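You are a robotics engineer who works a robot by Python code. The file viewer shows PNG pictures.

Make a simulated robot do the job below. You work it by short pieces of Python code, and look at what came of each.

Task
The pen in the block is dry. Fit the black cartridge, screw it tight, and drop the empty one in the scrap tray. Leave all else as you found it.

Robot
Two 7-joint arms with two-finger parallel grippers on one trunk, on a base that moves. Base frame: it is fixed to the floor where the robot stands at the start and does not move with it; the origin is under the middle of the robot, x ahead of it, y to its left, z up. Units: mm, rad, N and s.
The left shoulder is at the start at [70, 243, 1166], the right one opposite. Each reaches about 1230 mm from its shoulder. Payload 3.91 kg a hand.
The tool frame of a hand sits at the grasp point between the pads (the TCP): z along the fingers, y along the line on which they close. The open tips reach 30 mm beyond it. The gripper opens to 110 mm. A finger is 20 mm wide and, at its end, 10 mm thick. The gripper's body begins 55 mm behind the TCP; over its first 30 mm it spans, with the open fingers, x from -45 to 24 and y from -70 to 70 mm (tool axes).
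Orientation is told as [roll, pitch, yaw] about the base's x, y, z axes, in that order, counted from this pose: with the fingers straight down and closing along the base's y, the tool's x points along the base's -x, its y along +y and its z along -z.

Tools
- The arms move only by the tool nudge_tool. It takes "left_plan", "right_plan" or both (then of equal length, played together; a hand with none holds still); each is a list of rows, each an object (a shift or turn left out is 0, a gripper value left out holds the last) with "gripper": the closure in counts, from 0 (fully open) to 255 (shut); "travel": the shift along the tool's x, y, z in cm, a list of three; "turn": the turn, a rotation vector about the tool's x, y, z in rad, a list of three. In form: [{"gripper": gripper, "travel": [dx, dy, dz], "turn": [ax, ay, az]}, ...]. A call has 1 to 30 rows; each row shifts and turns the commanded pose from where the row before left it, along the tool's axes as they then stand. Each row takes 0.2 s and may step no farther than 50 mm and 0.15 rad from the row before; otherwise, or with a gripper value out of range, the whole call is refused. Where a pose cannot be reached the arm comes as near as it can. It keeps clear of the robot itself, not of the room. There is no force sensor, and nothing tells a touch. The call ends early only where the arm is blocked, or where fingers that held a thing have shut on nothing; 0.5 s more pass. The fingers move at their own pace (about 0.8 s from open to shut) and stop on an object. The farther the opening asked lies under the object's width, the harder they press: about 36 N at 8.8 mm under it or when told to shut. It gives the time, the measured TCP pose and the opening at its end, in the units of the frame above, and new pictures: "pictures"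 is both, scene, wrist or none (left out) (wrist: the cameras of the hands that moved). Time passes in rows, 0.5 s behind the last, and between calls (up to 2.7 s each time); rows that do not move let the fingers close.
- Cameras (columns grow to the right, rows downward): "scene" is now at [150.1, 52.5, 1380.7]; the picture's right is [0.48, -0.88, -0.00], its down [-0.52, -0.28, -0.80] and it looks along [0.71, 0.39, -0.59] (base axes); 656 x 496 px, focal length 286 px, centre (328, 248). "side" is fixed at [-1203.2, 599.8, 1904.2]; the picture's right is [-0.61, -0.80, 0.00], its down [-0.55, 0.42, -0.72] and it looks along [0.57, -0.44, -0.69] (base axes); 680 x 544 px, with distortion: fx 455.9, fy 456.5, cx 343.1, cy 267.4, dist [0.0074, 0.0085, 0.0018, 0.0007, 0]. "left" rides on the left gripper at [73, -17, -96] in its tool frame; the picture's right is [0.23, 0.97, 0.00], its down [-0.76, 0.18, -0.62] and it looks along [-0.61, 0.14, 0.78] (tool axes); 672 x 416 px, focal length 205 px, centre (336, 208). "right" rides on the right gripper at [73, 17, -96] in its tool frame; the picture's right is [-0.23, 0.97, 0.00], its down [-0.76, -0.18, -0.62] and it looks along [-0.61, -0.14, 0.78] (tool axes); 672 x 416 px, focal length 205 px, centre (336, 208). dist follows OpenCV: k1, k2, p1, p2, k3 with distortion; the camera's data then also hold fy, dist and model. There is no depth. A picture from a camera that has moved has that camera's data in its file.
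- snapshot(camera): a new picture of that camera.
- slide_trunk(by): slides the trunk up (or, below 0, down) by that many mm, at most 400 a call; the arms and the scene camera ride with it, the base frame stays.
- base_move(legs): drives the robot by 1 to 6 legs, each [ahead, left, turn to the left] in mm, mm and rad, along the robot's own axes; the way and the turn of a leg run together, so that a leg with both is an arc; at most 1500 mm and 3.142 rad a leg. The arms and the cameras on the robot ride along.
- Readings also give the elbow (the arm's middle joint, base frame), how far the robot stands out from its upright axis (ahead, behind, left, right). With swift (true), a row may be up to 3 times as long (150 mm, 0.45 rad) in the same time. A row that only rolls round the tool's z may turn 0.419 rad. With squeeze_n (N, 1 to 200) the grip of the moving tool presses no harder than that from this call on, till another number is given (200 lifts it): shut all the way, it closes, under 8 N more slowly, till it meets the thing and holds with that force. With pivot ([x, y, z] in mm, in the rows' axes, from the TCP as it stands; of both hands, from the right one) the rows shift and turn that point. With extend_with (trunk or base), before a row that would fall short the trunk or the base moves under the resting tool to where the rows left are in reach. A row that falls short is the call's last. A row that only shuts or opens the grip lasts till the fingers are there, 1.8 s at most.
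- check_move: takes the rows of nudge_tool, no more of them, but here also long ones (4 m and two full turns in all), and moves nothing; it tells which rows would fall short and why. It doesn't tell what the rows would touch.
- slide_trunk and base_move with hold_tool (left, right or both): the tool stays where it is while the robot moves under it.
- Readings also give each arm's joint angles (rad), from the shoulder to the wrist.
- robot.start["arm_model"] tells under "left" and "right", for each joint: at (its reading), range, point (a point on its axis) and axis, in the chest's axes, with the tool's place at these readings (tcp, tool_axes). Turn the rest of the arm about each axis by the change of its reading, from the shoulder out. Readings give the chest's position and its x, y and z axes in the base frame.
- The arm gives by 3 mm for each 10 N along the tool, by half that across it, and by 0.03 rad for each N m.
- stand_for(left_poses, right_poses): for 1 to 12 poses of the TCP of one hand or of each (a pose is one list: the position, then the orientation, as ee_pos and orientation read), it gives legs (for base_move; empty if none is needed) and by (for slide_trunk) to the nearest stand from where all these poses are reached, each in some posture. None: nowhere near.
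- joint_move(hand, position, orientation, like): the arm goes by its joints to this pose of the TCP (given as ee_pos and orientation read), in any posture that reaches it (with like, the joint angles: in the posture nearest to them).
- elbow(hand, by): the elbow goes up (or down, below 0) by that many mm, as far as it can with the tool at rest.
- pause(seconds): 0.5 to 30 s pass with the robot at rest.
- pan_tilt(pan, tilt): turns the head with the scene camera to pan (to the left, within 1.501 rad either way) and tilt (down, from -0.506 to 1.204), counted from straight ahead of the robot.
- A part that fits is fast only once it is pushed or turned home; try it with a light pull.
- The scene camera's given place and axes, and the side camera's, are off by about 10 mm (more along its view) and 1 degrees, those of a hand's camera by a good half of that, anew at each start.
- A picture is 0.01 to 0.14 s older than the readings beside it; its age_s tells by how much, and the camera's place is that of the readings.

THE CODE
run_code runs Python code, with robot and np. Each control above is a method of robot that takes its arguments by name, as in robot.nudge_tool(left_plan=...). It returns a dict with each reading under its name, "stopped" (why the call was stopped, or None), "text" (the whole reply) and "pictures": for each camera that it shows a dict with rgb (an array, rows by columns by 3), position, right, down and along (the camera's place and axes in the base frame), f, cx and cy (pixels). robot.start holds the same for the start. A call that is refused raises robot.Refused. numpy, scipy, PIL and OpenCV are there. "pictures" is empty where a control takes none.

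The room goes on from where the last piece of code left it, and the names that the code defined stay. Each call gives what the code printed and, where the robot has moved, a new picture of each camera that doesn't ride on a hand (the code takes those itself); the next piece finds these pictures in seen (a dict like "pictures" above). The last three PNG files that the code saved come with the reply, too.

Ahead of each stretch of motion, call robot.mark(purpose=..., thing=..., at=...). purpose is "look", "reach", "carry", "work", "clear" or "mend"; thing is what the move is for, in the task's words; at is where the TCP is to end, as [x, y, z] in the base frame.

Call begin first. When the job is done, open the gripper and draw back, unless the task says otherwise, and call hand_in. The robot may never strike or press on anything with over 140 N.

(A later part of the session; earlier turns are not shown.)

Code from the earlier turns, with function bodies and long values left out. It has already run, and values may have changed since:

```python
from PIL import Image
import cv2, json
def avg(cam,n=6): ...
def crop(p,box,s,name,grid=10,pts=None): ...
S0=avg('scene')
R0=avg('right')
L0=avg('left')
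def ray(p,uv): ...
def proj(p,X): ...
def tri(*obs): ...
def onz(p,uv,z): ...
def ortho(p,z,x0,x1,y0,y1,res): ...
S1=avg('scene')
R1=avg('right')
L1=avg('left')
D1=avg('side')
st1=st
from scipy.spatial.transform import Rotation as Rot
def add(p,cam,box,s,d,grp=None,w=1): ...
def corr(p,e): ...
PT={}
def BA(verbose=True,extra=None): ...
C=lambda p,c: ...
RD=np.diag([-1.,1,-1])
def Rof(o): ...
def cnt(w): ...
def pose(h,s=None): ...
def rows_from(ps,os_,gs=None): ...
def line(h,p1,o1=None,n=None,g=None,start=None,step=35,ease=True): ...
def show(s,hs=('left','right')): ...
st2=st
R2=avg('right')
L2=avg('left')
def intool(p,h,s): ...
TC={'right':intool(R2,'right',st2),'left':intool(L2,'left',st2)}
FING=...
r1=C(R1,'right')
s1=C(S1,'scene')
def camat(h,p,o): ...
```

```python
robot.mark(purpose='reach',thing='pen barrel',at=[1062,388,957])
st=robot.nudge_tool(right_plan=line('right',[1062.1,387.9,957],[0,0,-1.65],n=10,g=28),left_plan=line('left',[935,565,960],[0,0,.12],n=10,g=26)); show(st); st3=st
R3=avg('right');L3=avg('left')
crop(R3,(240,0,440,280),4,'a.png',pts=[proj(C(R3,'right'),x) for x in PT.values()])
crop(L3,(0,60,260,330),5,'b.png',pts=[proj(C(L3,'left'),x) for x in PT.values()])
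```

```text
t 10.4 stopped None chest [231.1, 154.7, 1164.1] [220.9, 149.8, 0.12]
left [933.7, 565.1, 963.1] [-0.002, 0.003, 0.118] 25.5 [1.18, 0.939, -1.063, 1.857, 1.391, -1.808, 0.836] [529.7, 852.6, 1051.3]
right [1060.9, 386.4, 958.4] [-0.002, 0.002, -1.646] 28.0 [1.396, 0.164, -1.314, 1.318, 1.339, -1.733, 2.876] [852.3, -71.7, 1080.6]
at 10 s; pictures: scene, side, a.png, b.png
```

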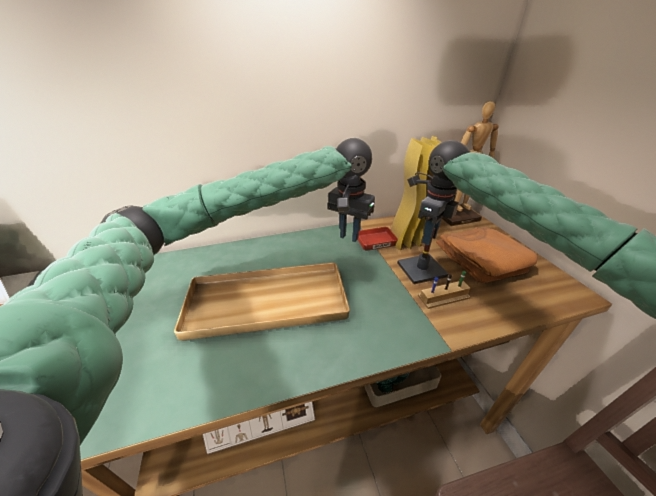

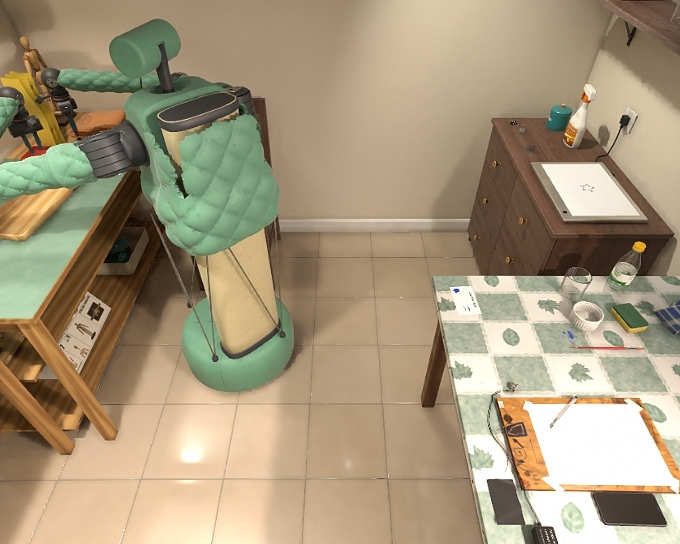

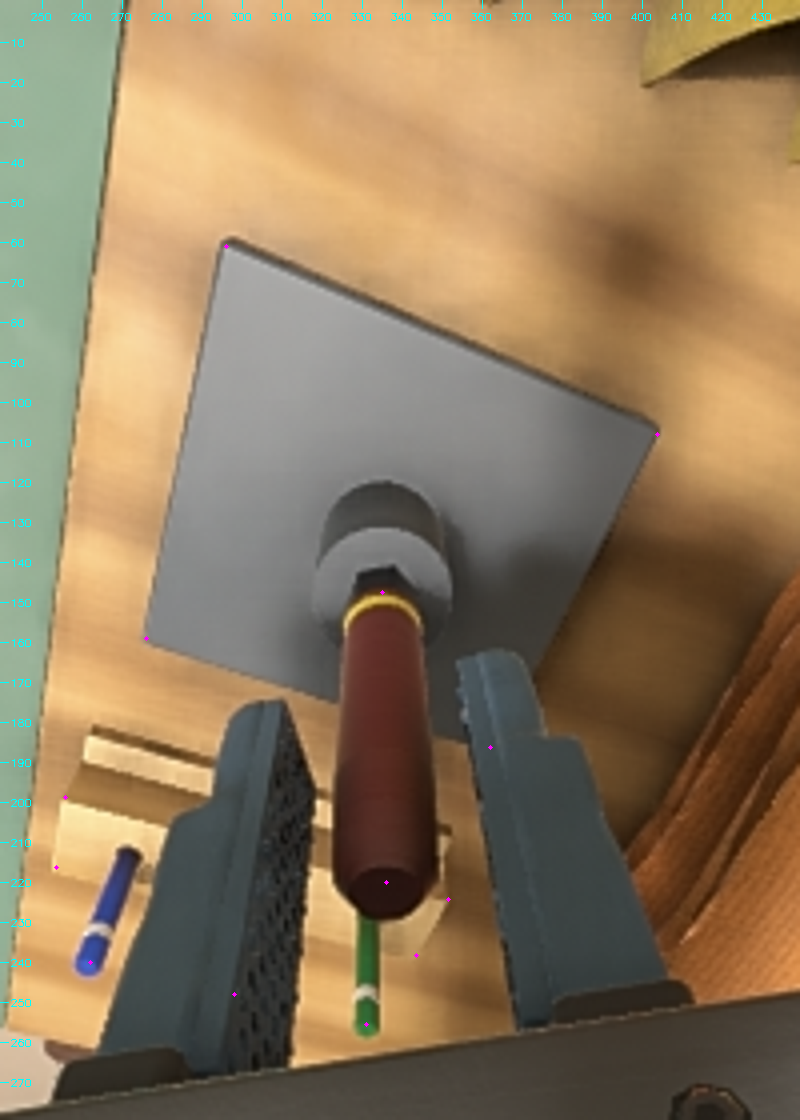

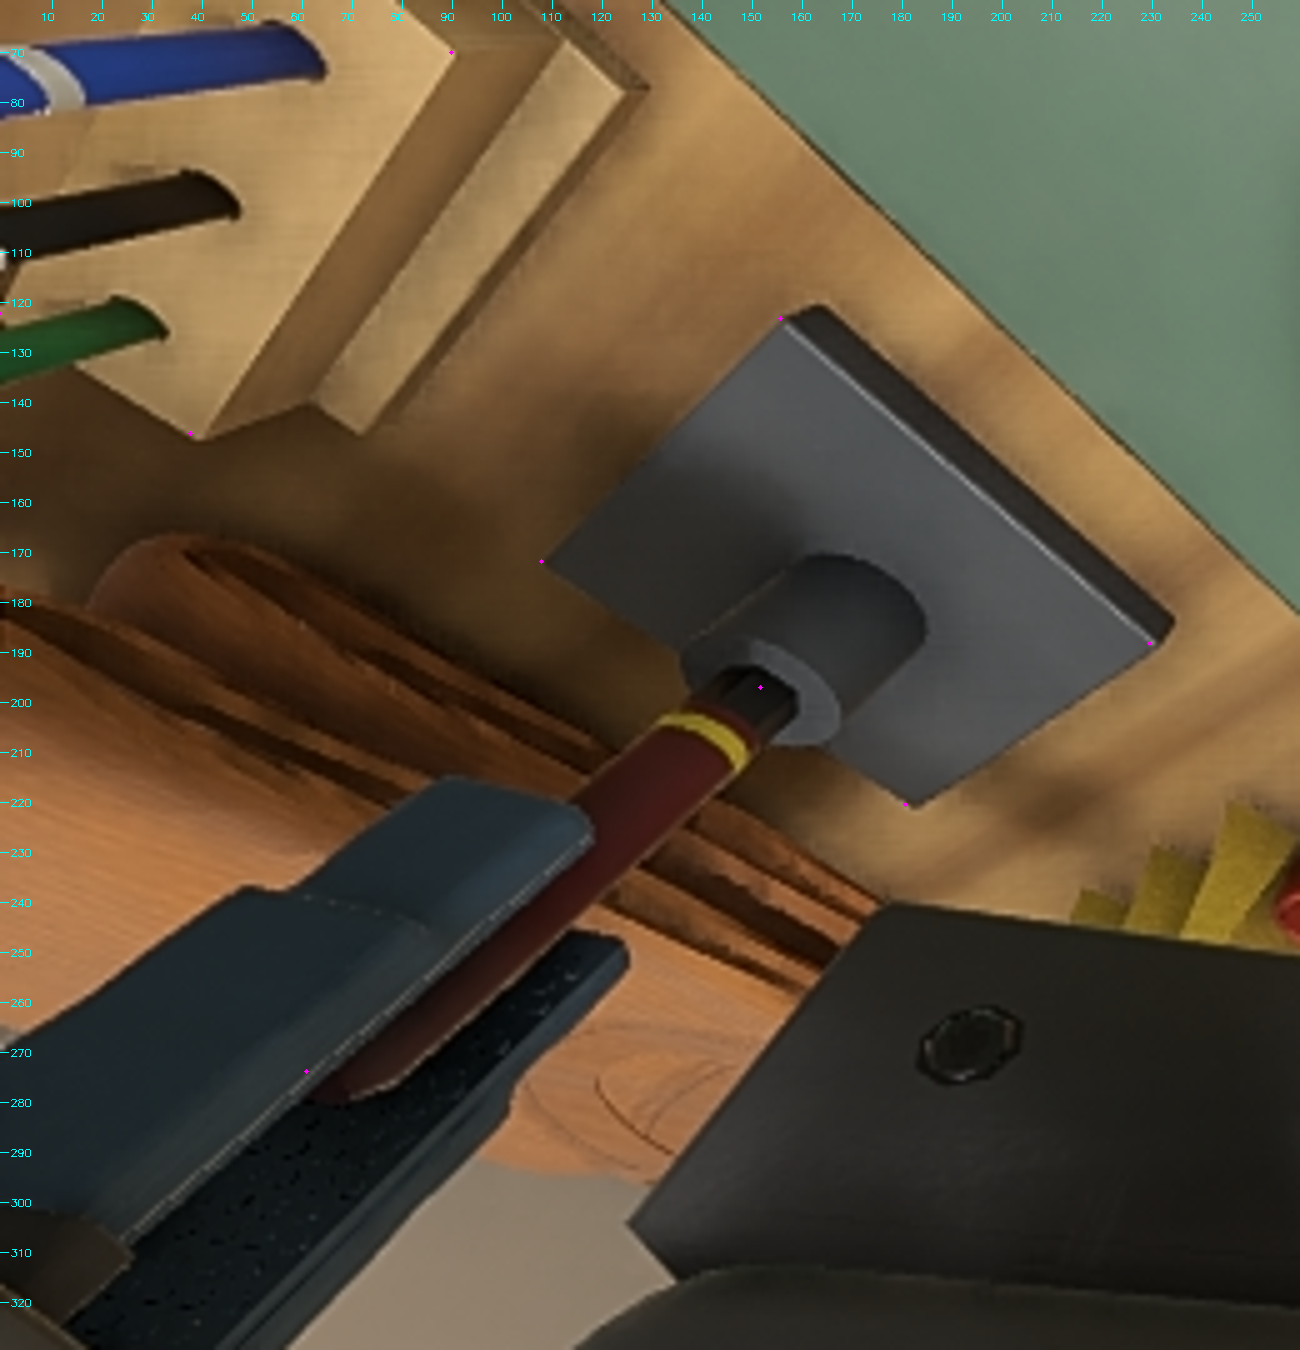

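```python
for h,l in (('right',[(R0,robot.start),(R1,st1),(R2,st2),(R3,st3)]),('left',[(L0,robot.start),(L1,st1),(L2,st2),(L3,st3)])):
    for p,s in l:
        q=intool(p,h,s); print(h,q['position'],q['along'].round(4)*100)
add(R3,'right',(240,0),4,dict(pentop=(386,891),blue=(88,965),green=(367,1025),pFL=(144,638),pBL=(222,245),pBR=(660,434),rFL=(52,868),rBL=(62,796),rBR=(450,900),rFR=(416,958),sock=(383,592)))
add(L3,'left',(0,60),5,dict(pFL=(781,320),pFR=(543,565),pBL=(1155,648),pBR=(914,810),rBL=(458,55),rBR=(198,441),sock=(771,692)))
BA()
crop(L3,(110,165,195,235),14,'b.png')
print(robot.snapshot(camera='left')['text'])
```

```text
right [ 71.9   17.21 -96.35] [-60.64 -14.15  78.25]
right [ 71.85  16.22 -97.92] [-60.96 -13.98  78.03]
right [ 73.35  16.6  -95.92] [-60.69 -14.17  78.21]
right [ 73.98  16.81 -96.79] [-60.75 -14.03  78.18]
left [ 73.59 -18.59 -97.32] [-60.75  14.19  78.15]
left [ 73.05 -16.11 -96.12] [-60.74  14.16  78.17]
left [ 73.27 -17.1  -97.02] [-60.64  14.1   78.25]
left [ 73.57 -17.79 -95.84] [-60.88  14.44  78.01]
rms 0.27637401793793054 []
left [-3.18 -0.24 -3.89] [-0.66  0.13  0.07] sd [1.68 2.33 2.88]
right [0.11 0.8  0.67] [0.22 0.37 0.3 ] sd [0.78 2.19 2.75]
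scene [ 2.78 -0.33 20.01] [ 1.11 -0.46 -0.35] sd [4.05 4.43 4.53]
black [990.17 299.17 902.38] [0.69 0.61 3.44]
blue [958.51 323.35 902.61] [0.75 0.66 3.43]
green [1021.96  275.24  902.37] [0.62 0.57 3.44]
pBL [1048.9   457.96  839.24] [0.73 0.84 3.53]
pBR [1134.44  392.11  839.09] [0.64 0.65 3.53]
pFL [989.68 381.1  838.81] [0.73 0.7  3.51]
pFR [1074.98  315.82  839.13] [0.61 0.59 3.53]
pentop [1062.17  387.53  974.47] [0.57 0.62 3.4 ]
rBL [949.92 348.74 855.29] [0.8  0.71 3.47]
rBR [1049.38  272.68  855.17] [0.59 0.62 3.49]
rFL [931.92 324.75 855.16] [0.83 0.74 3.47]
rFR [1031.51  249.66  855.04] [0.66 0.67 3.49]
sock [1062.38  388.01  874.46] [0.58 0.62 3.48]
taken
at 10 s; pictures: b.png
```

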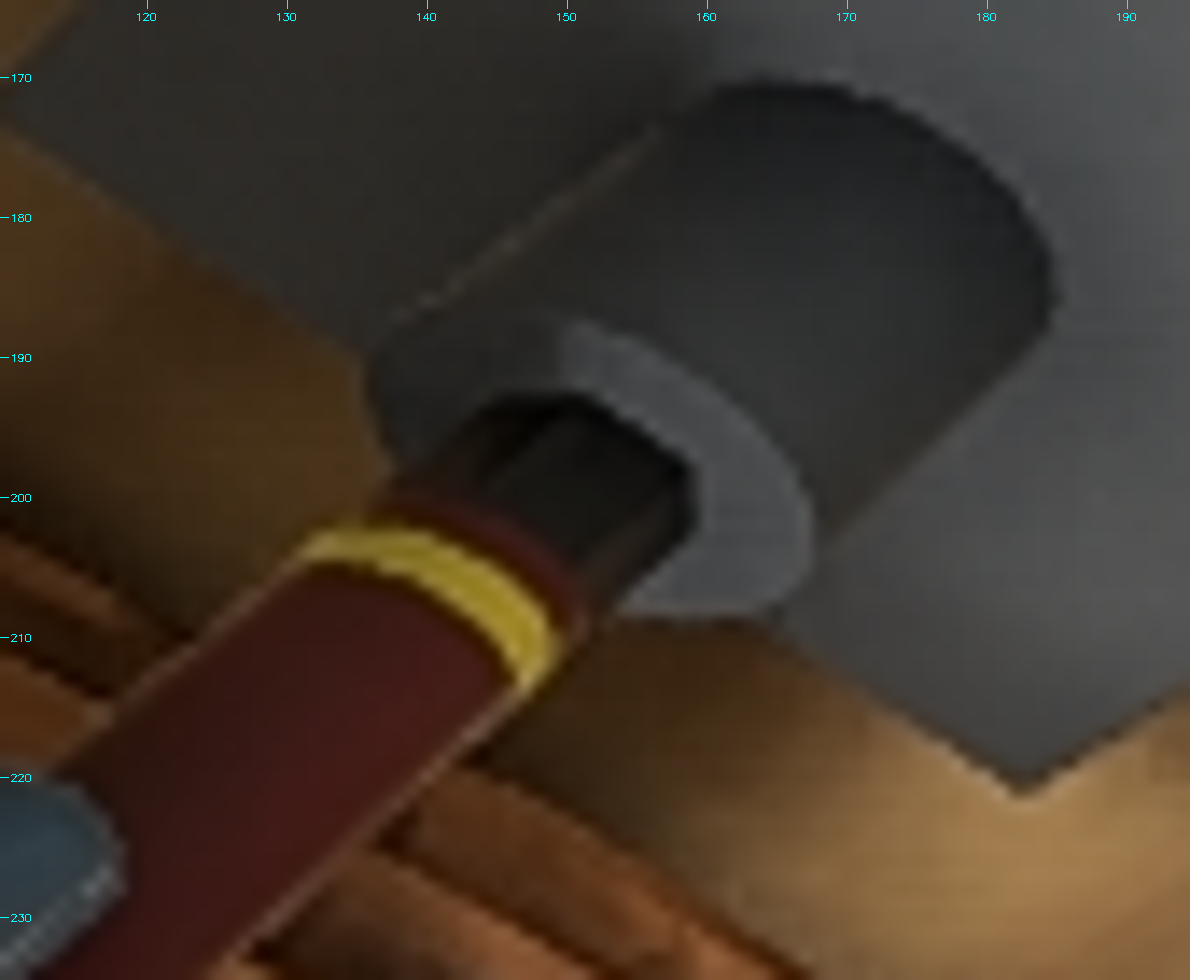

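```python
for h,sg in (('right',1),('left',-1)):
    al=np.array([-.6075,-.1412*sg,.7817]);al/=np.linalg.norm(al); ri=np.array([-.1412*sg,.6075,0]);ri/=np.linalg.norm(ri)
    TC[h].update(position=np.array([73.1,17*sg,-96.4]),along=al,right=ri,down=np.cross(al,ri))
def cpose(h,p=None):
    p=p or robot.snapshot(camera=h)['pictures'][h]
    A=np.stack([p[k] for k in('right','down','along')],1);B=np.stack([TC[h][k] for k in('right','down','along')],1)
    U,_,V=np.linalg.svd(A@B.T);R=U@V
    return p['position']-R@TC[h]['position'],Rot.from_matrix(R@RD).as_euler('xyz')
np.set_printoptions(precision=3)
for h,l in (('right',[R0,R1,R2,R3]),('left',[L0,L1,L2,L3])):
    for p in l: print(h,*cpose(h,p))
def onp(p,uv,ax,v):
    o,d=ray(p,uv); return o+d*(v-o[ax])/d[ax]
t=C(TC['right'],'right')
for h,X,uv in FING+[('right',[10,-14,30],(240+282/4-.5,699/4-.5)),('right',[10,14,30],(240+456/4-.5,663/4-.5)),('right',[-10,-14,30],(240+317/4-.5,783/4-.5))]: print(X,onp(t,uv,2,30))
```

```text
right [ 821.864    3.677 1049.955] [-0.003  0.001 -0.001]
right [1033.076  250.973 1050.582] [-0.002  0.001  0.121]
right [1061.359  386.038 1016.675] [ 0.003 -0.    -1.603]
right [1060.879  387.281  958.772] [-0.001  0.002 -1.646]
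left [ 574.013  450.488 1103.939] [-0.002  0.002  0.002]
left [ 732.127  666.126 1103.818] [-0.001  0.002  0.12 ]
left [ 732.52   666.738 1102.417] [-0.001  0.004  0.12 ]
left [933.437 564.664 962.734] [0.    0.001 0.121]
[10, -19.85, 30] [  7.124 -21.314  30.   ]
[-10, -19.85, 30] [-11.676 -20.934  30.   ]
[10, 19.85, 30] [ 7.448 21.764 30.   ]
[10, 55, 30] [ 7.717 58.173 30.   ]
[10, -55, 30] [  6.801 -57.439  30.   ]
[-10, -55, 30] [-10.626 -56.716  30.   ]
[10, -14, 30] [  7.307 -15.343  30.   ]
[10, 14, 30] [ 7.097 15.371 30.   ]
[-10, -14, 30] [-11.255 -14.331  30.   ]
at 10 s; pictures: none, as the robot has not moved
```

```python
FING+=[('right',[10,-14,30],(240+282/4-.5,699/4-.5)),('right',[10,14,30],(240+456/4-.5,663/4-.5)),('right',[-10,-14,30],(240+317/4-.5,783/4-.5))]
def fx(e,X):
    return [(proj(corr(TC[h],e[h]),np.array([P_[0]*.92,P_[1]+.7*np.sign(P_[1]),29.7]))-uv)/1.2 for h,P_,uv in FING]
BA(extra=fx)
robot.mark(purpose='reach',thing='pen barrel',at=[1062,388,958])
p0,o0=cpose('right')
st=robot.nudge_tool(right_plan=line('right',[1062.2,387.8,958],[0,0,o0[2]],n=1,start=(p0,o0))+[{'gripper':255}]); show(st,['right']); print(cpose('right'))
L4=avg('left')
robot.mark(purpose='work',thing='pen barrel (unscrew)',at=[1062,388,958])
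st=robot.nudge_tool(right_plan=[{'turn':[0,0,-a]} for a in (.1,.15,.15)]); show(st,['right']); print(cpose('right'))
L5=avg('left');R5=avg('right')
def multi(ps,box,s,name):
    ims=[]
    for p in ps: crop(p,box,s,'/tmp/_t.jpg.bmp'); ims.append(np.array(Image.open('/tmp/_t.jpg.bmp')))
    Image.fromarray(np.hstack(ims)).save(name)
multi([L3,L4,L5],(80,110,240,270),3.5,'a.png')
crop(R5,(240,0,440,280),4,'b.png',pts=[proj(C(R5,'right'),x) for x in PT.values()])
```

```text
rms 0.2778084429519705 [(4, 'blue', [-0.0, 0.9])]
left [-3.14  -2.56  -1.904] [-0.622  0.157  0.056] sd [1.262 1.434 1.275]
right [-0.627 -1.048  3.305] [0.246 0.436 0.244] sd [0.443 0.445 0.889]
scene [ 3.237  1.753 20.539] [ 1.039 -0.524 -0.357] sd [3.924 4.057 3.764]
black [989.835 298.85  898.989] [0.505 0.532 0.897]
blue [958.107 323.021 899.229] [0.495 0.547 0.87 ]
green [1021.65   274.944  898.982] [0.472 0.512 0.886]
pBL [1048.335  457.882  835.806] [0.547 0.593 1.028]
pBR [1134.058  392.088  835.642] [0.563 0.53  1.034]
pFL [989.191 380.876 835.377] [0.52 0.56 1.  ]
pFR [1074.612  315.631  835.683] [0.535 0.555 1.024]
pentop [1061.685  387.357  971.131] [0.394 0.472 0.813]
rBL [949.446 348.424 851.87 ] [0.544 0.585 0.936]
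rBR [1049.068  272.408  851.736] [0.503 0.585 0.974]
rFL [931.478 324.393 851.73 ] [0.565 0.62  0.943]
rFR [1031.247  249.376  851.602] [0.559 0.628 0.982]
sock [1061.924  387.878  871.054] [0.445 0.477 0.955]
t 11.1 stopped None chest [231.0, 154.8, 1164.1] [220.9, 149.8, 0.12]
right [1063.3, 387.1, 955.9] [-0.003, 0.002, -1.646] 14.8 [1.396, 0.162, -1.316, 1.312, 1.339, -1.733, 2.871] [853.5, -70.7, 1080.7]
(array([1062.96,  387.4 ,  956.46]), array([-0.002,  0.001, -1.646]))
t 12.1 stopped None chest [229.5, 154.5, 1164.7] [220.9, 149.8, 0.12]
right [1062.3, 387.0, 957.2] [-0.008, -0.001, -1.246] 14.8 [1.412, 0.164, -1.34, 1.306, 1.363, -1.721, 2.475] [852.6, -72.0, 1087.6]
(array([1062.87 ,  387.541,  956.846]), array([-0.008, -0.   , -1.246]))
at 12 s; pictures: scene, side, a.png, b.png
```

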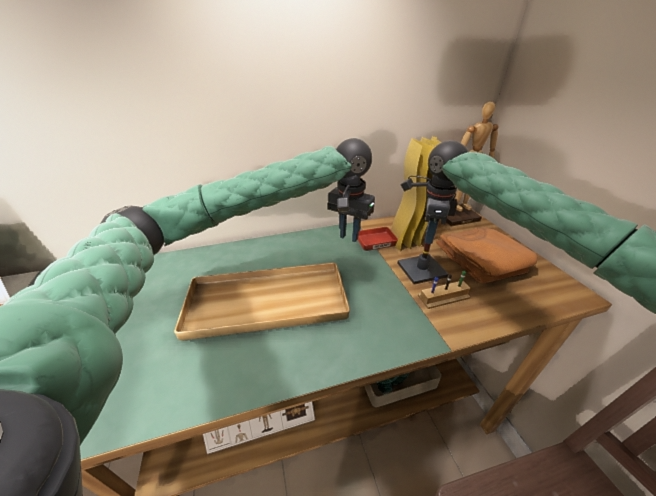

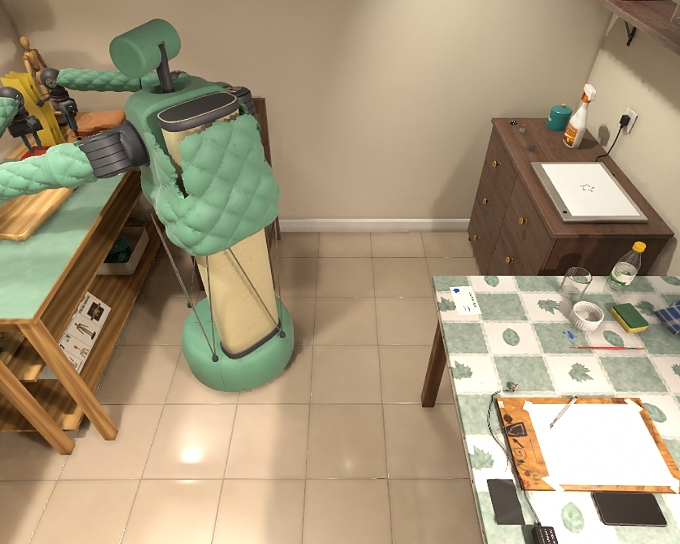

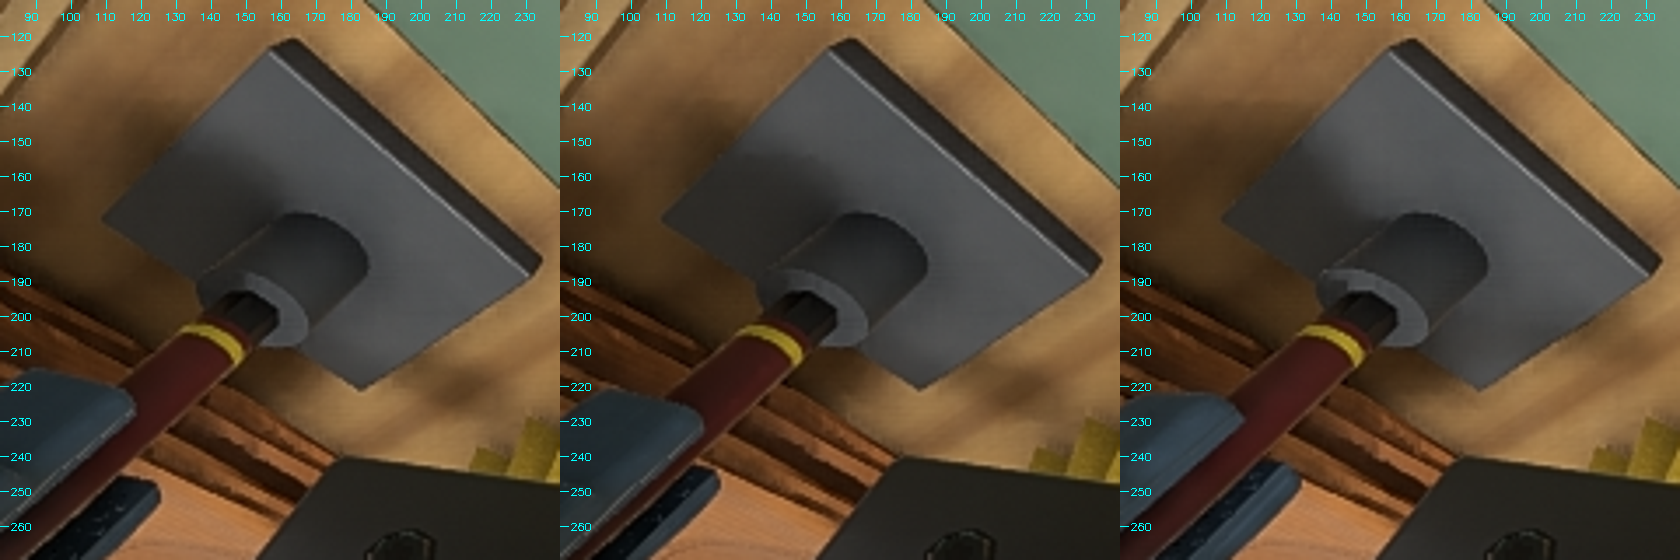

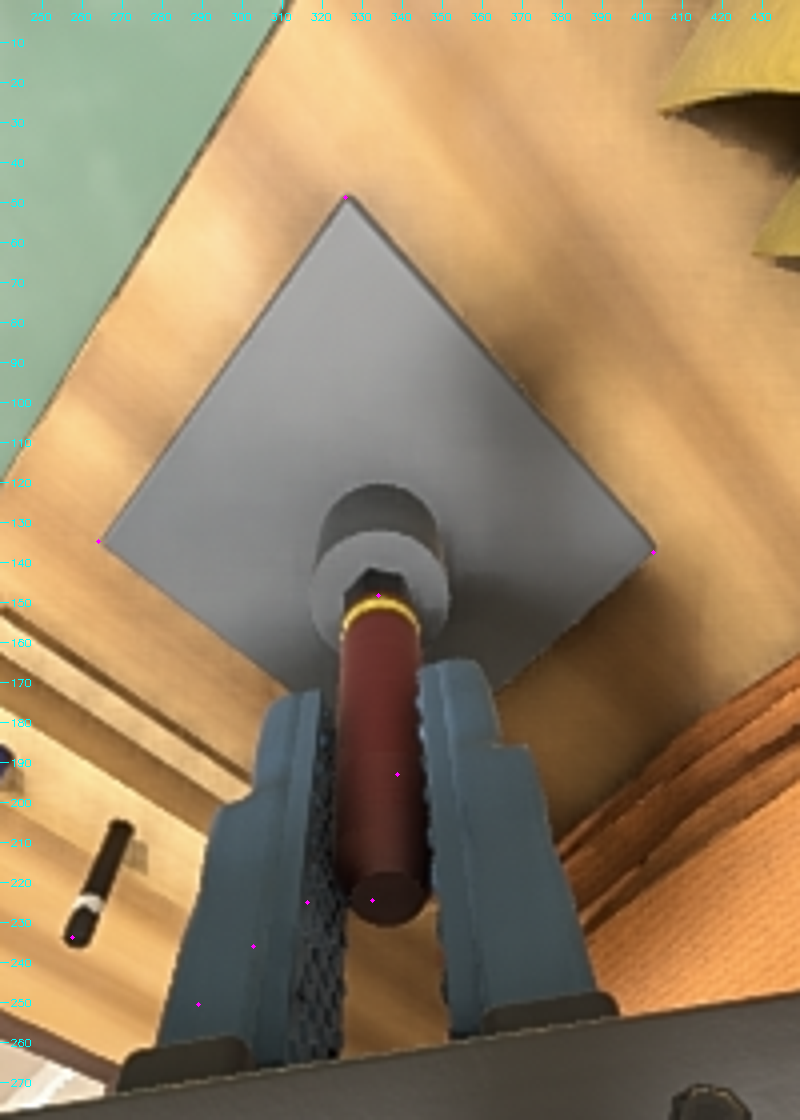

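```python
def dproj(p,X):
    R=np.stack([p['right'],p['down'],p['along']]);K=np.array([[p['f'],0,p['cx']],[0,p['fy'],p['cy']],[0,0,1]])
    return cv2.projectPoints((R@(np.array(X)-p['position']))[None],np.zeros(3),np.zeros(3),K,p['dist'])[0][0,0]
off=np.array([69.8,119.2])-dproj(D1,PT['pentop']); print(off)
s1=C(S1,'scene');s0=C(S0,'scene')
for a,b,d in [((361,122),(422,146),(18,78.5)),((370.5,121.5),(434.5,146),(24.5,75.5)),((380,121.5),(446.5,145.5),(29.5,72.5))]:
    X,r=tri((s0,a),(s1,b),(D1,np.array(d)-off)); print(X,r,np.linalg.norm((X-PT['pentop'])[:2]))
# front edges seen in R0 intersect with S1 edges
r0=C(R0,'right');r2=C(R2,'right')
for name,edge in (('1',[(419.5,155),(417,170),(416,185),(416,200),(413,215)]),('2',[(430.5,155),(426.5,170),(425.5,185),(425,200),(422,215)])):
  for uv in edge:
    o,d=ray(s1,uv); ts=np.arange(750,1000,25.); Xs=o+ts[:,None]*d
pts=[];pts2=[]
for rad in (100,):
  for z in (1040,1070):
    for a in np.radians(np.arange(0,90,4)):
        X=[1062+rad*np.cos(a),388+rad*np.sin(a),z]; pts.append(dproj(D1,X)+off);pts2.append(proj(s1,X))
crop(D1,(0,30,140,190),6,'a.png',pts=pts);crop(S1,(380,125,480,260),6,'b.png',pts=pts2)
crop(R5,(0,0,672,416),2,'c.png',grid=50)
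```

```text
[-3.229  2.268]
[1196.404  496.234 1132.981] [[-0.2, 0.4], [0.2, -0.4], [1.8, 0.8]] 173.21526423460995
[1215.86   467.36  1133.471] [[-0.3, 0.6], [0.3, -0.5], [1.7, 0.7]] 173.69631290276664
[1247.696  442.752 1130.887] [[-0.3, 0.4], [0.4, -0.2], [1.5, 0.7]] 194.08401139031628
at 12 s; pictures: a.png, b.png, c.png
```

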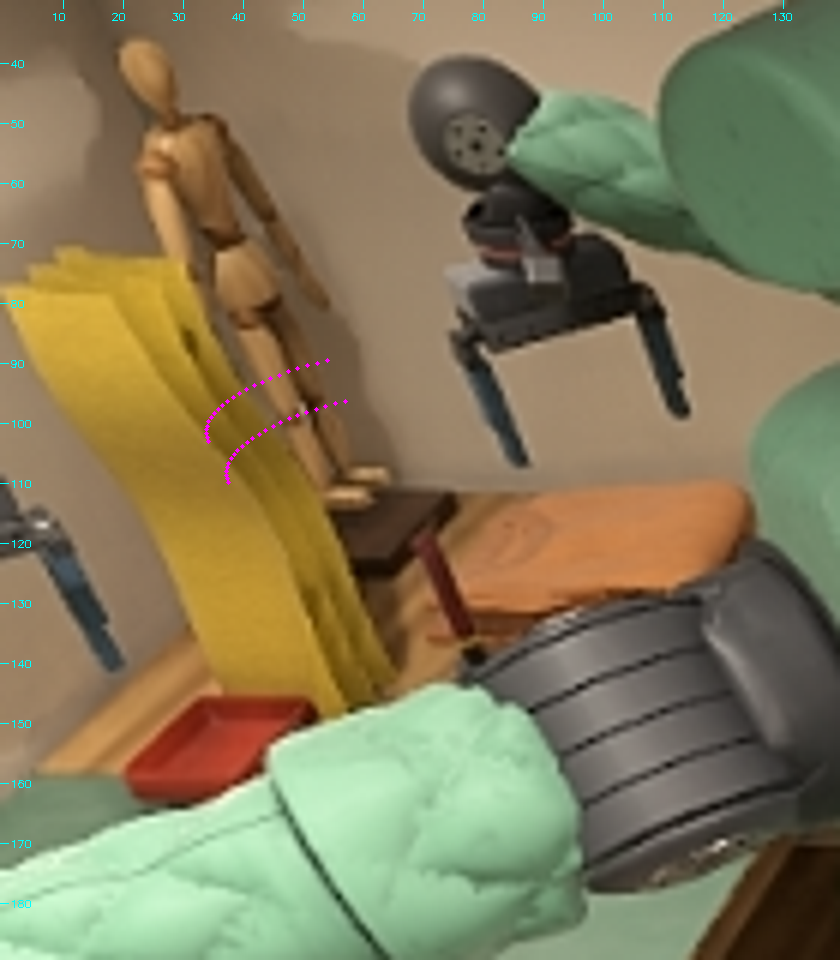

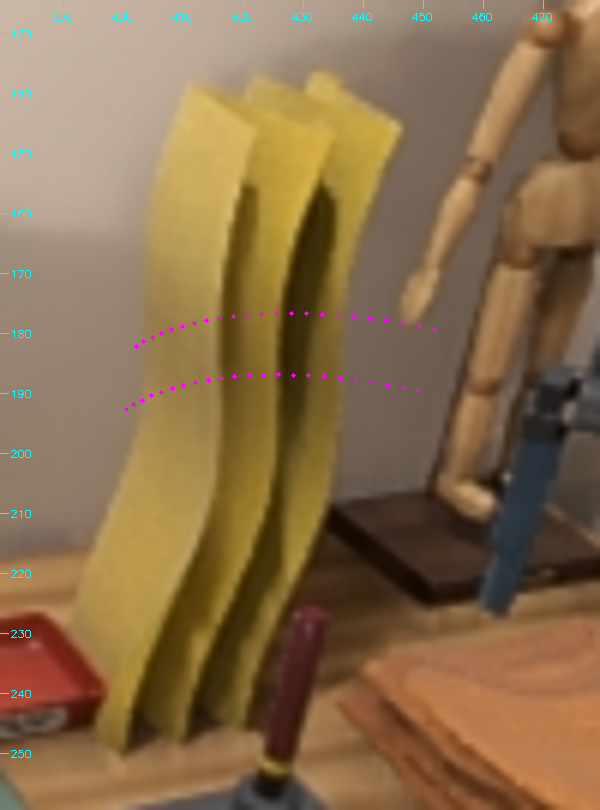

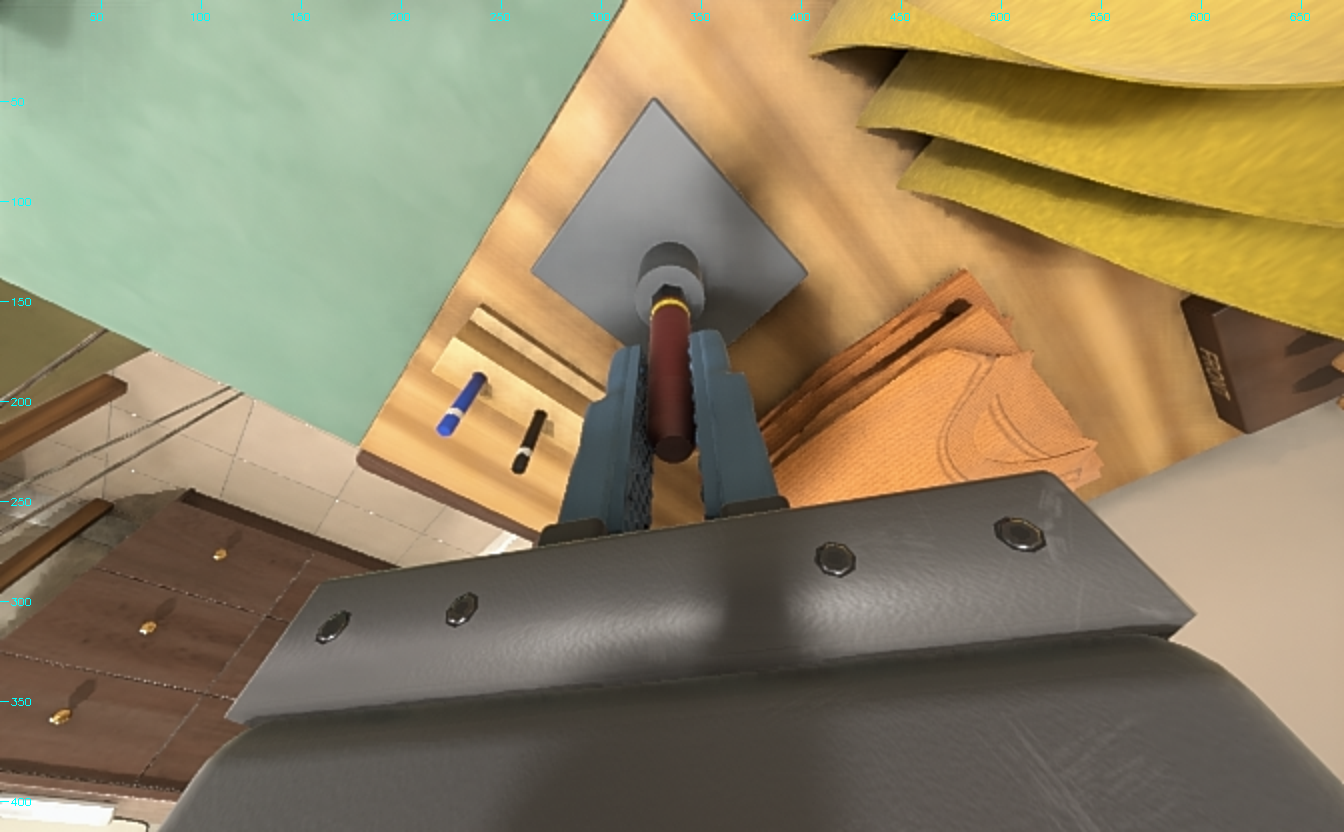

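```python
r5=C(R5,'right')
e5={'1':[(405,27),(450,25),(510,32),(550,40),(600,44),(672,43),(1200,40)],'2':[(430,63),(470,68),(550,92),(610,105),(672,113),(1200,180)]}
for name,edge in (('1',[(416,185),(416,200),(414.5,210),(410,222),(404.5,235)]),('2',[(425.5,185),(425.5,200),(423.5,210),(418.5,222),(413,235)])):
  e=np.array(e5[name])
  for uv in edge:
    o,d=ray(s1,uv); ts=np.arange(820,1050,1.); Xs=o+ts[:,None]*d; u=proj(r5,Xs); ok=((Xs-r5['position'])@r5['along'])>5
    dd=np.abs(np.interp(u[:,0],e[:,0],e[:,1])-u[:,1])+1e4*(~ok)+1e4*(u[:,0]<405); i=dd.argmin(); print(name,Xs[i],u[i],dd[i],np.linalg.norm(Xs[i,:2]-[1062,388]))
```

```text
1 [1141.976  475.179 1039.11 ] [3866.734 -241.923] 281.92314714454943 118.3060610084967
1 [1156.314  471.422  987.634] [760.823  42.8  ] 0.3049003044987728 125.91443304411192
1 [1162.282  471.931  951.471] [619.818  43.853] 0.12789698856551723 130.77046234264805
1 [1149.157  474.473  914.351] [521.197  34.54 ] 0.30065603933580576 122.77614216807844
1 [1131.484  478.321  873.94 ] [454.698  25.768] 0.22020016660805553 113.95527339305023
2 [1183.585  460.788 1028.316] [1377.728  179.4  ] 0.600163429173648 141.70746783427455
2 [1193.444  454.278  977.864] [738.933 121.656] 0.1628312232573137 147.20871246000243
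2 [1186.888  451.968  947.111] [616.667 105.825] 0.03525317697402386 140.31718222370657
2 [1167.592  453.9    912.686] [525.657  84.871] 0.17346154485763066 124.46884645668604
2 [1151.154  457.747  871.456] [466.236  67.456] 0.07357237312520226 113.19495592710446
at 12 s; pictures: none, as the robot has not moved
```

```python
def spin(h,dyaw,dp=(0,0,0),n=None,g=None,rate=.33):
    p0,o0=cpose(h); o0=np.array([0,0,o0[2]]); n=n or int(np.ceil(abs(dyaw)/rate))+1
    w=np.ones(n);w[0]=w[-1]=.5;t=np.r_[0,np.cumsum(w)]/w.sum()
    rows=rows_from([p0+np.array(dp)*u for u in t],[o0+[0,0,dyaw*u] for u in t],[g]*n)
    for r in rows: r['turn'][0]=r['turn'][1]=0.
    return rows
robot.mark(purpose='work',thing='pen barrel (unscrew)',at=[1062,388,959])
st=robot.nudge_tool(right_plan=spin('right',4.7,(-.9,.1,1.8))); show(st,['right']); print(cpose('right'))
L6=avg('left');R6=avg('right')
def rect(p,h,c,wd=25,z0=855,z1=935,s=10,gain=1.5):
    q=C(p,h); c=np.array(c,float)[:2]; v=c-q['position'][:2];v/=np.linalg.norm(v);u=np.array([v[1],-v[0]])
    A,Z=np.meshgrid(np.arange(-wd,wd,1/s),np.arange(z1,z0,-1/s)); W=np.stack([c[0]+A*u[0],c[1]+A*u[1],Z],-1)
    uv=proj(q,W).astype(np.float32); im=cv2.remap(p['rgb'],uv[...,0],uv[...,1],cv2.INTER_CUBIC)
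    im=(255*(im/255.)**(1/gain)).astype(np.uint8)
    for z in range(int(z0//5+1)*5,int(z1),5):
        r=int((z1-z)*s);cv2.line(im,(0,r),(10,r),(0,255,255),1);cv2.putText(im,str(z),(12,r+4),0,.4,(0,255,255),1)
        cv2.circle(im,(int(wd*s),r),1,(0,255,255),-1)
    return im
def save(ims,name): Image.fromarray(np.hstack(ims)).save(name)
PEN=np.array([1061.9,387.7])
save([rect(p,'left',PEN) for p in (L3,L5,L6)],'a.png')
crop(R6,(240,0,440,280),4,'b.png',pts=[proj(C(R6,'right'),x) for x in PT.values()])
```

```text
t 15.7 stopped None chest [228.9, 154.4, 1165.5] [220.9, 149.8, 0.12]
right [1061.8, 387.0, 957.5] [0.004, -0.011, -2.831] 14.8 [1.51, 0.18, -1.494, 1.309, 1.492, -1.618, -2.206] [856.0, -77.6, 1135.0]
(array([1060.488,  387.801,  957.495]), array([ 0.004, -0.009, -2.832]))
at 16 s; pictures: scene, side, a.png, b.png
```

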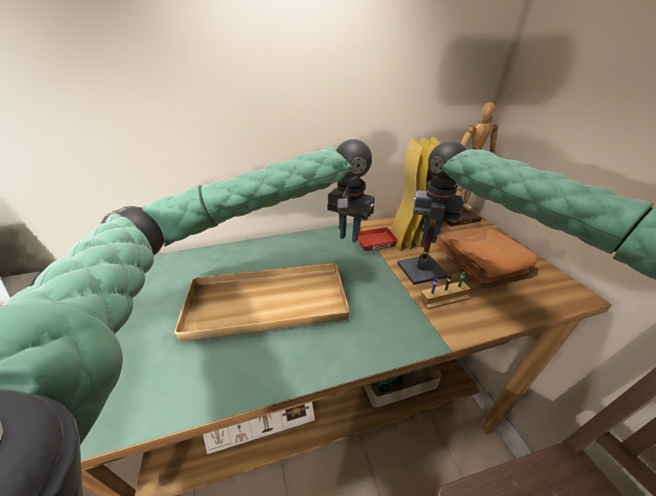

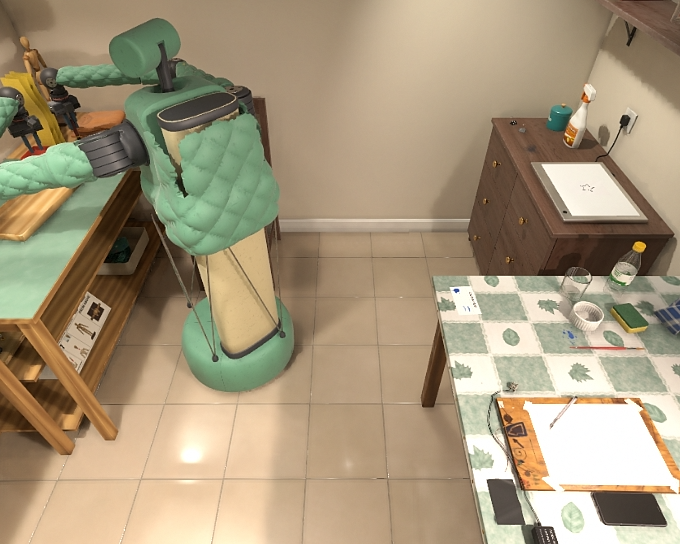

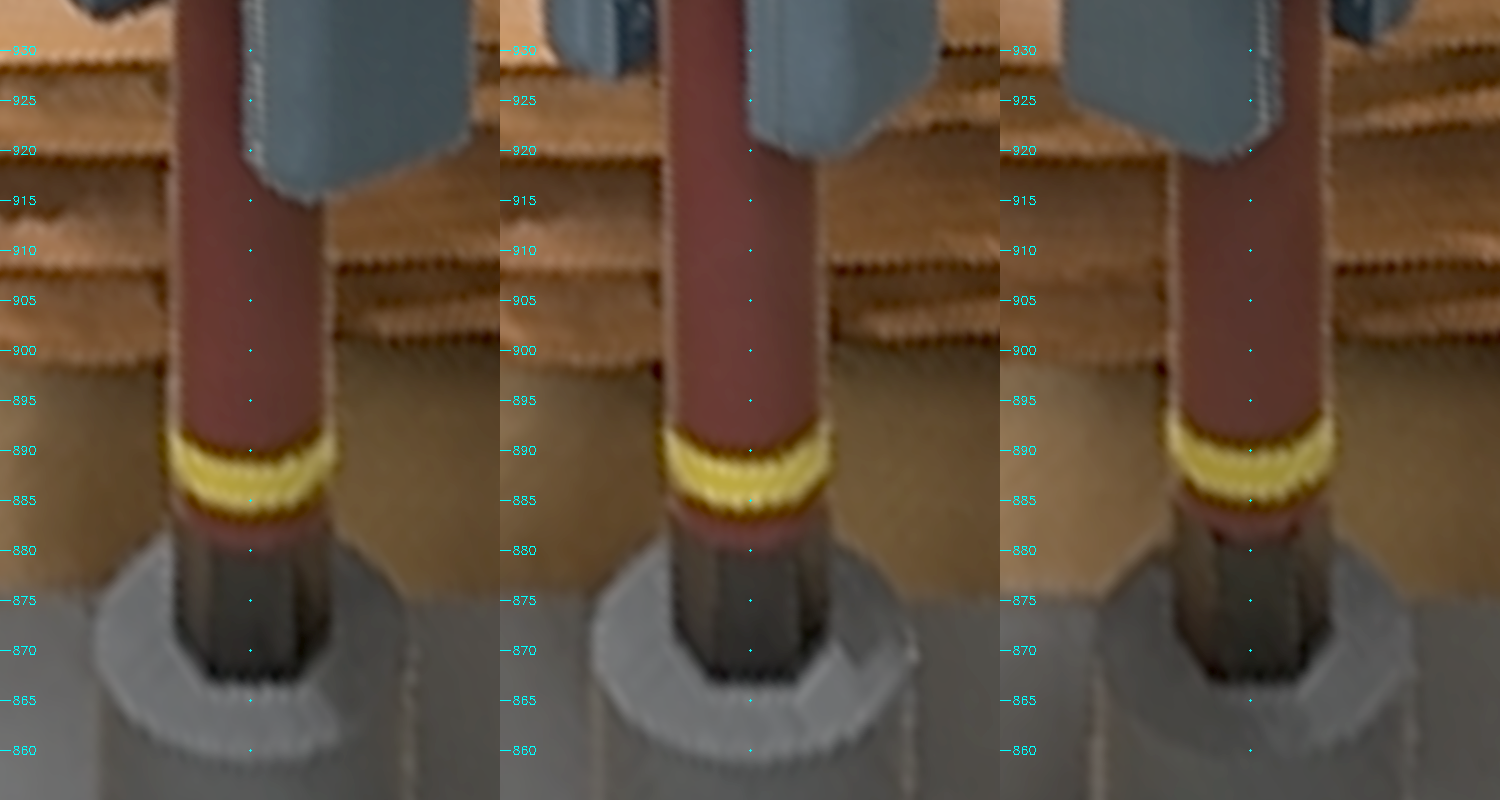

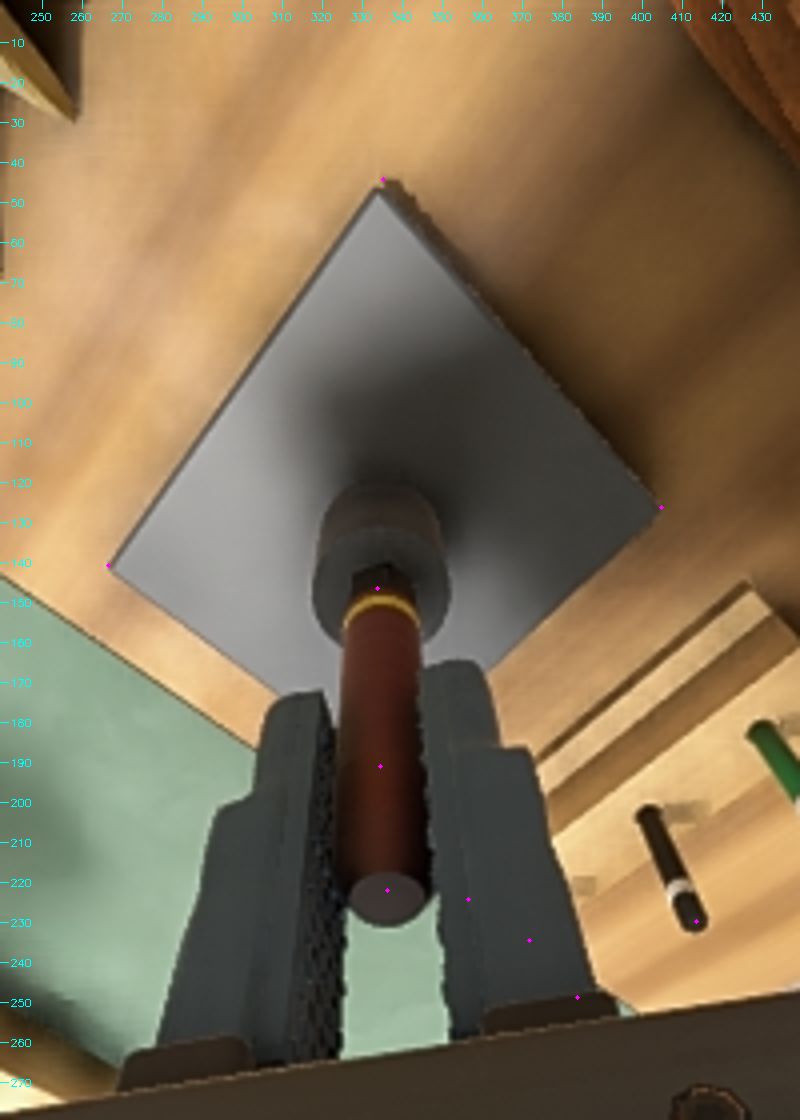

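```python
def ringz(p,h='left',c=None,z0=875,z1=915):
    c=PEN if c is None else c
    im=rect(p,h,c,wd=25,z0=z0,z1=z1,gain=1).astype(float)[:,150:350]
    y=np.clip((im[...,0]+im[...,1])/2-im[...,2]-30,0,None)*(im[...,1]>.72*im[...,0])*(im[...,0]>60)
    pr=y[:,70:130].mean(1); zz=z1-np.arange(len(pr))/10; m=pr>pr.max()*.3; zc=(pr*zz)[m].sum()/pr[m].sum()
    return round(zc,2)
print([ringz(p) for p in (L3,L4,L5,L6)])
robot.mark(purpose='work',thing='pen barrel (light pull)',at=[1062,388,960])
st=robot.nudge_tool(right_plan=[{'travel':[0,0,-.125]}]*2); show(st,['right']); print(cpose('right'))
L7=avg('left'); print(ringz(L7))
save([rect(p,'left',PEN) for p in (L3,L6,L7)],'a.png')
multi([L3,L6,L7],(80,110,240,270),3.5,'b.png')
```

```text
[np.float64(886.48), np.float64(886.95), np.float64(886.64), np.float64(887.61)]
t 16.6 stopped None chest [228.9, 154.5, 1165.5] [220.9, 149.8, 0.12]
right [1063.2, 387.1, 960.4] [0.007, 0.002, -2.829] 16.0 [1.511, 0.182, -1.494, 1.314, 1.487, -1.614, -2.206] [856.4, -81.4, 1136.4]
(array([1061.   ,  387.707,  960.106]), array([ 0.006,  0.001, -2.83 ]))
888.37
at 17 s; pictures: scene, side, a.png, b.png
```

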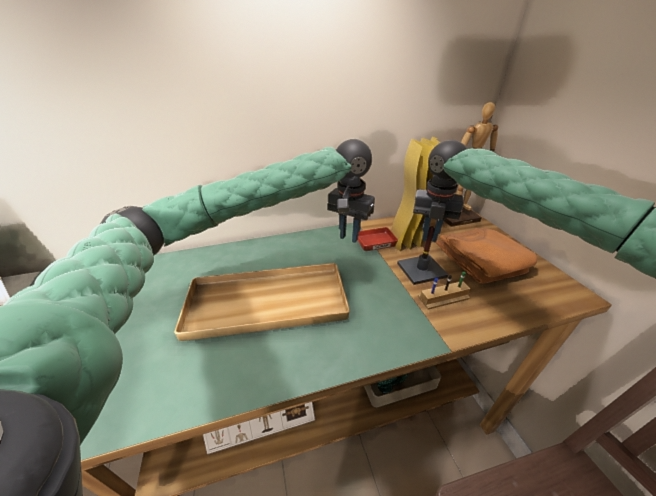

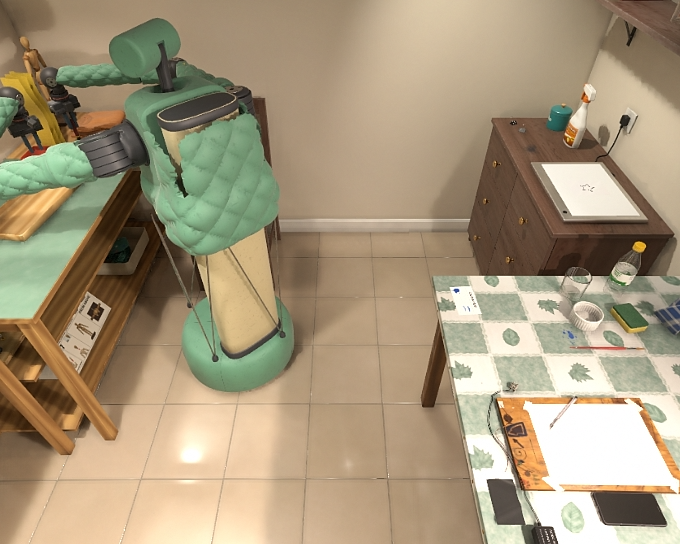

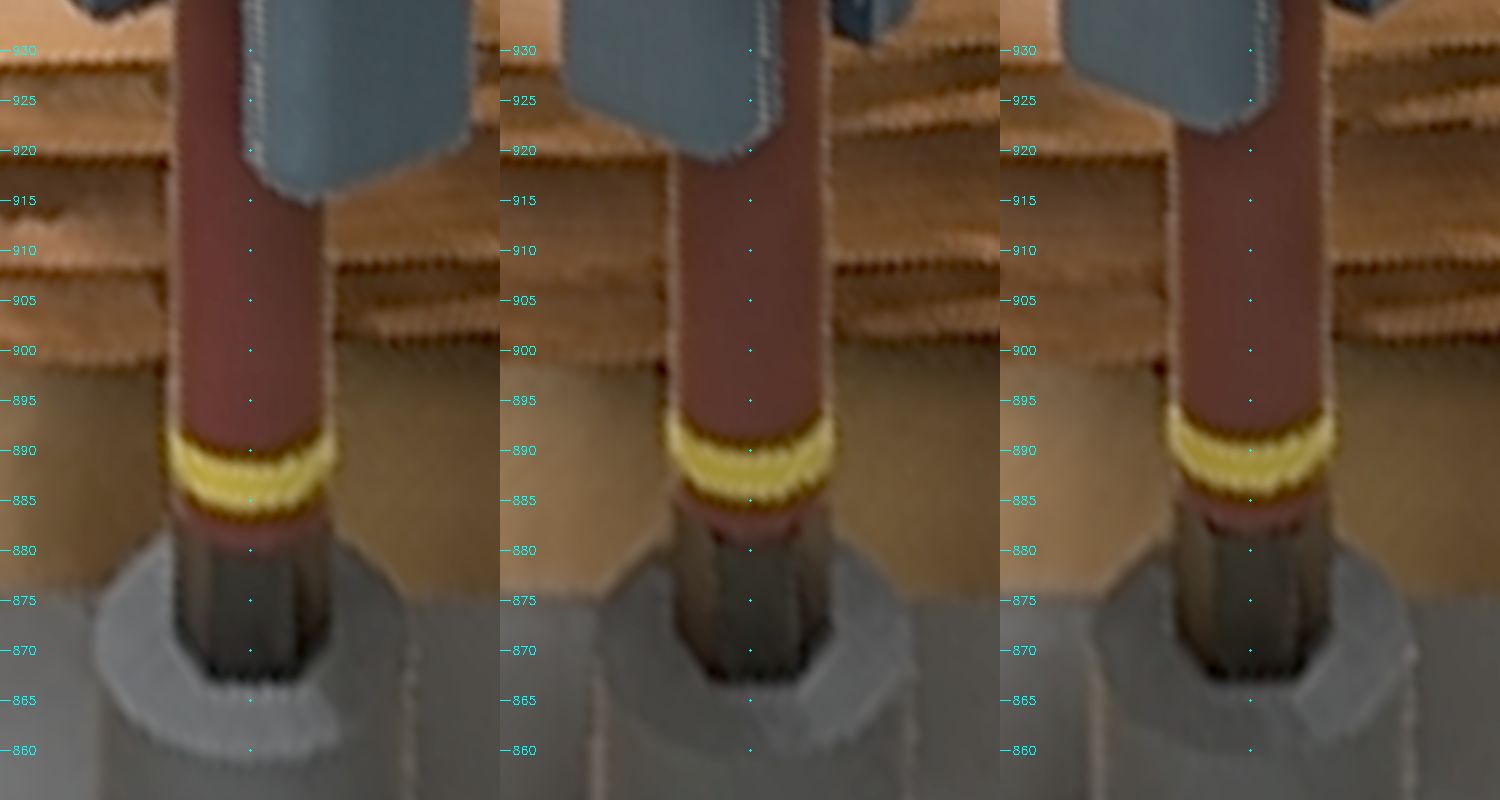

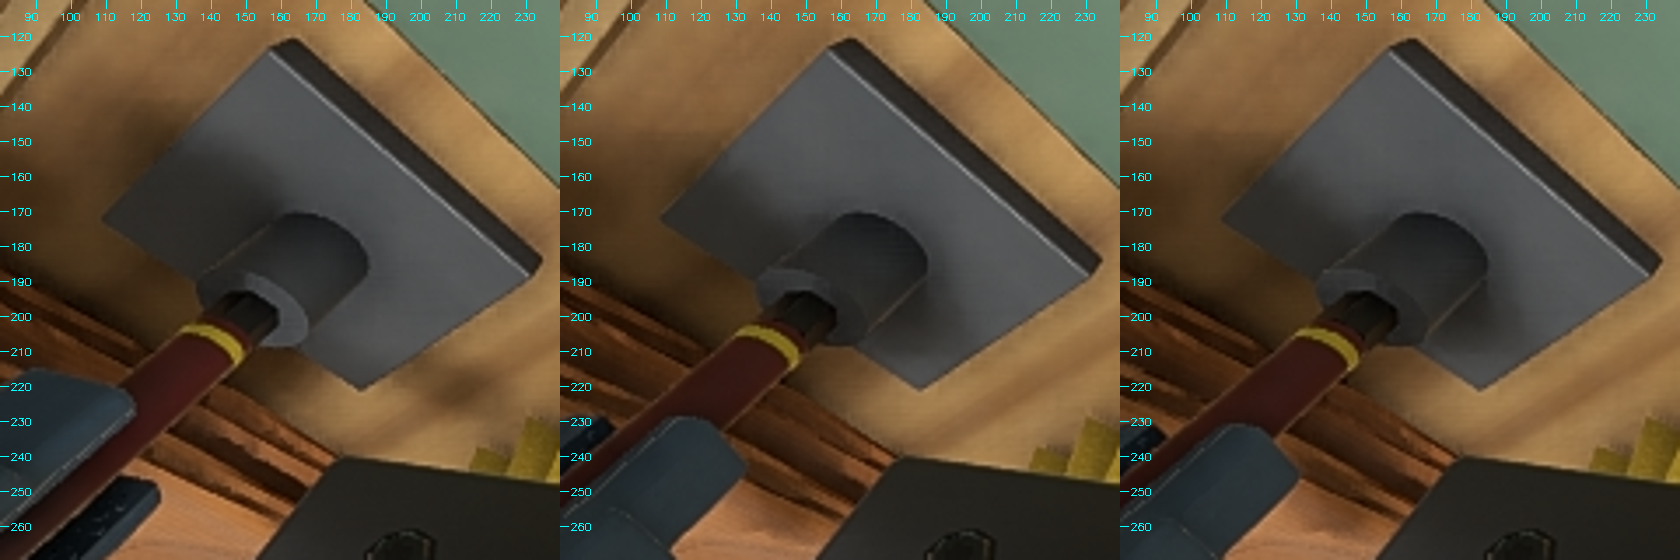

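```python
R7=avg('right'); print(st['text'])
multi([R5,R6,R7],(300,125,375,245),7,'a.png')
print(robot.check_move(right_plan=[{'travel':[0,0,0]}]))
```

```text
t: 16.6
left_ee_pos: [933.6, 565.4, 963.3]
left_orientation: [-0.002, 0.003, 0.118]
left_grip_width: 25.5
left_joint angles: [1.178, 0.939, -1.065, 1.857, 1.389, -1.805, 0.836]
left_elbow: [531.1, 851.5, 1053.9]
right_ee_pos: [1063.2, 387.1, 960.4]
right_orientation: [0.007, 0.002, -2.829]
right_grip_width: 16.0
right_joint angles: [1.511, 0.182, -1.494, 1.314, 1.487, -1.614, -2.206]
right_elbow: [856.4, -81.4, 1136.4]
right joints allow a turn about the tool's z of: [5.236, -0.698]
trunk travel left (down, up): [-611.0, 329.0]
robot x, y, heading: [220.9, 149.8, 0.12]
stands out: [969.0, 270.0, 760.0, 383.0]
chest position: [228.9, 154.5, 1165.5]
chest axes: [[0.9928, 0.1196, -0.0109], [-0.1197, 0.9928, -0.0033], [0.0104, 0.0046, 0.9999]]
head pan, tilt: [0.499, 0.628]
{'stopped': None, 'text': 'every row is in reach', 'every row is in reach': '', 'pictures': {}}
at 17 s; pictures: scene, side, a.png
```

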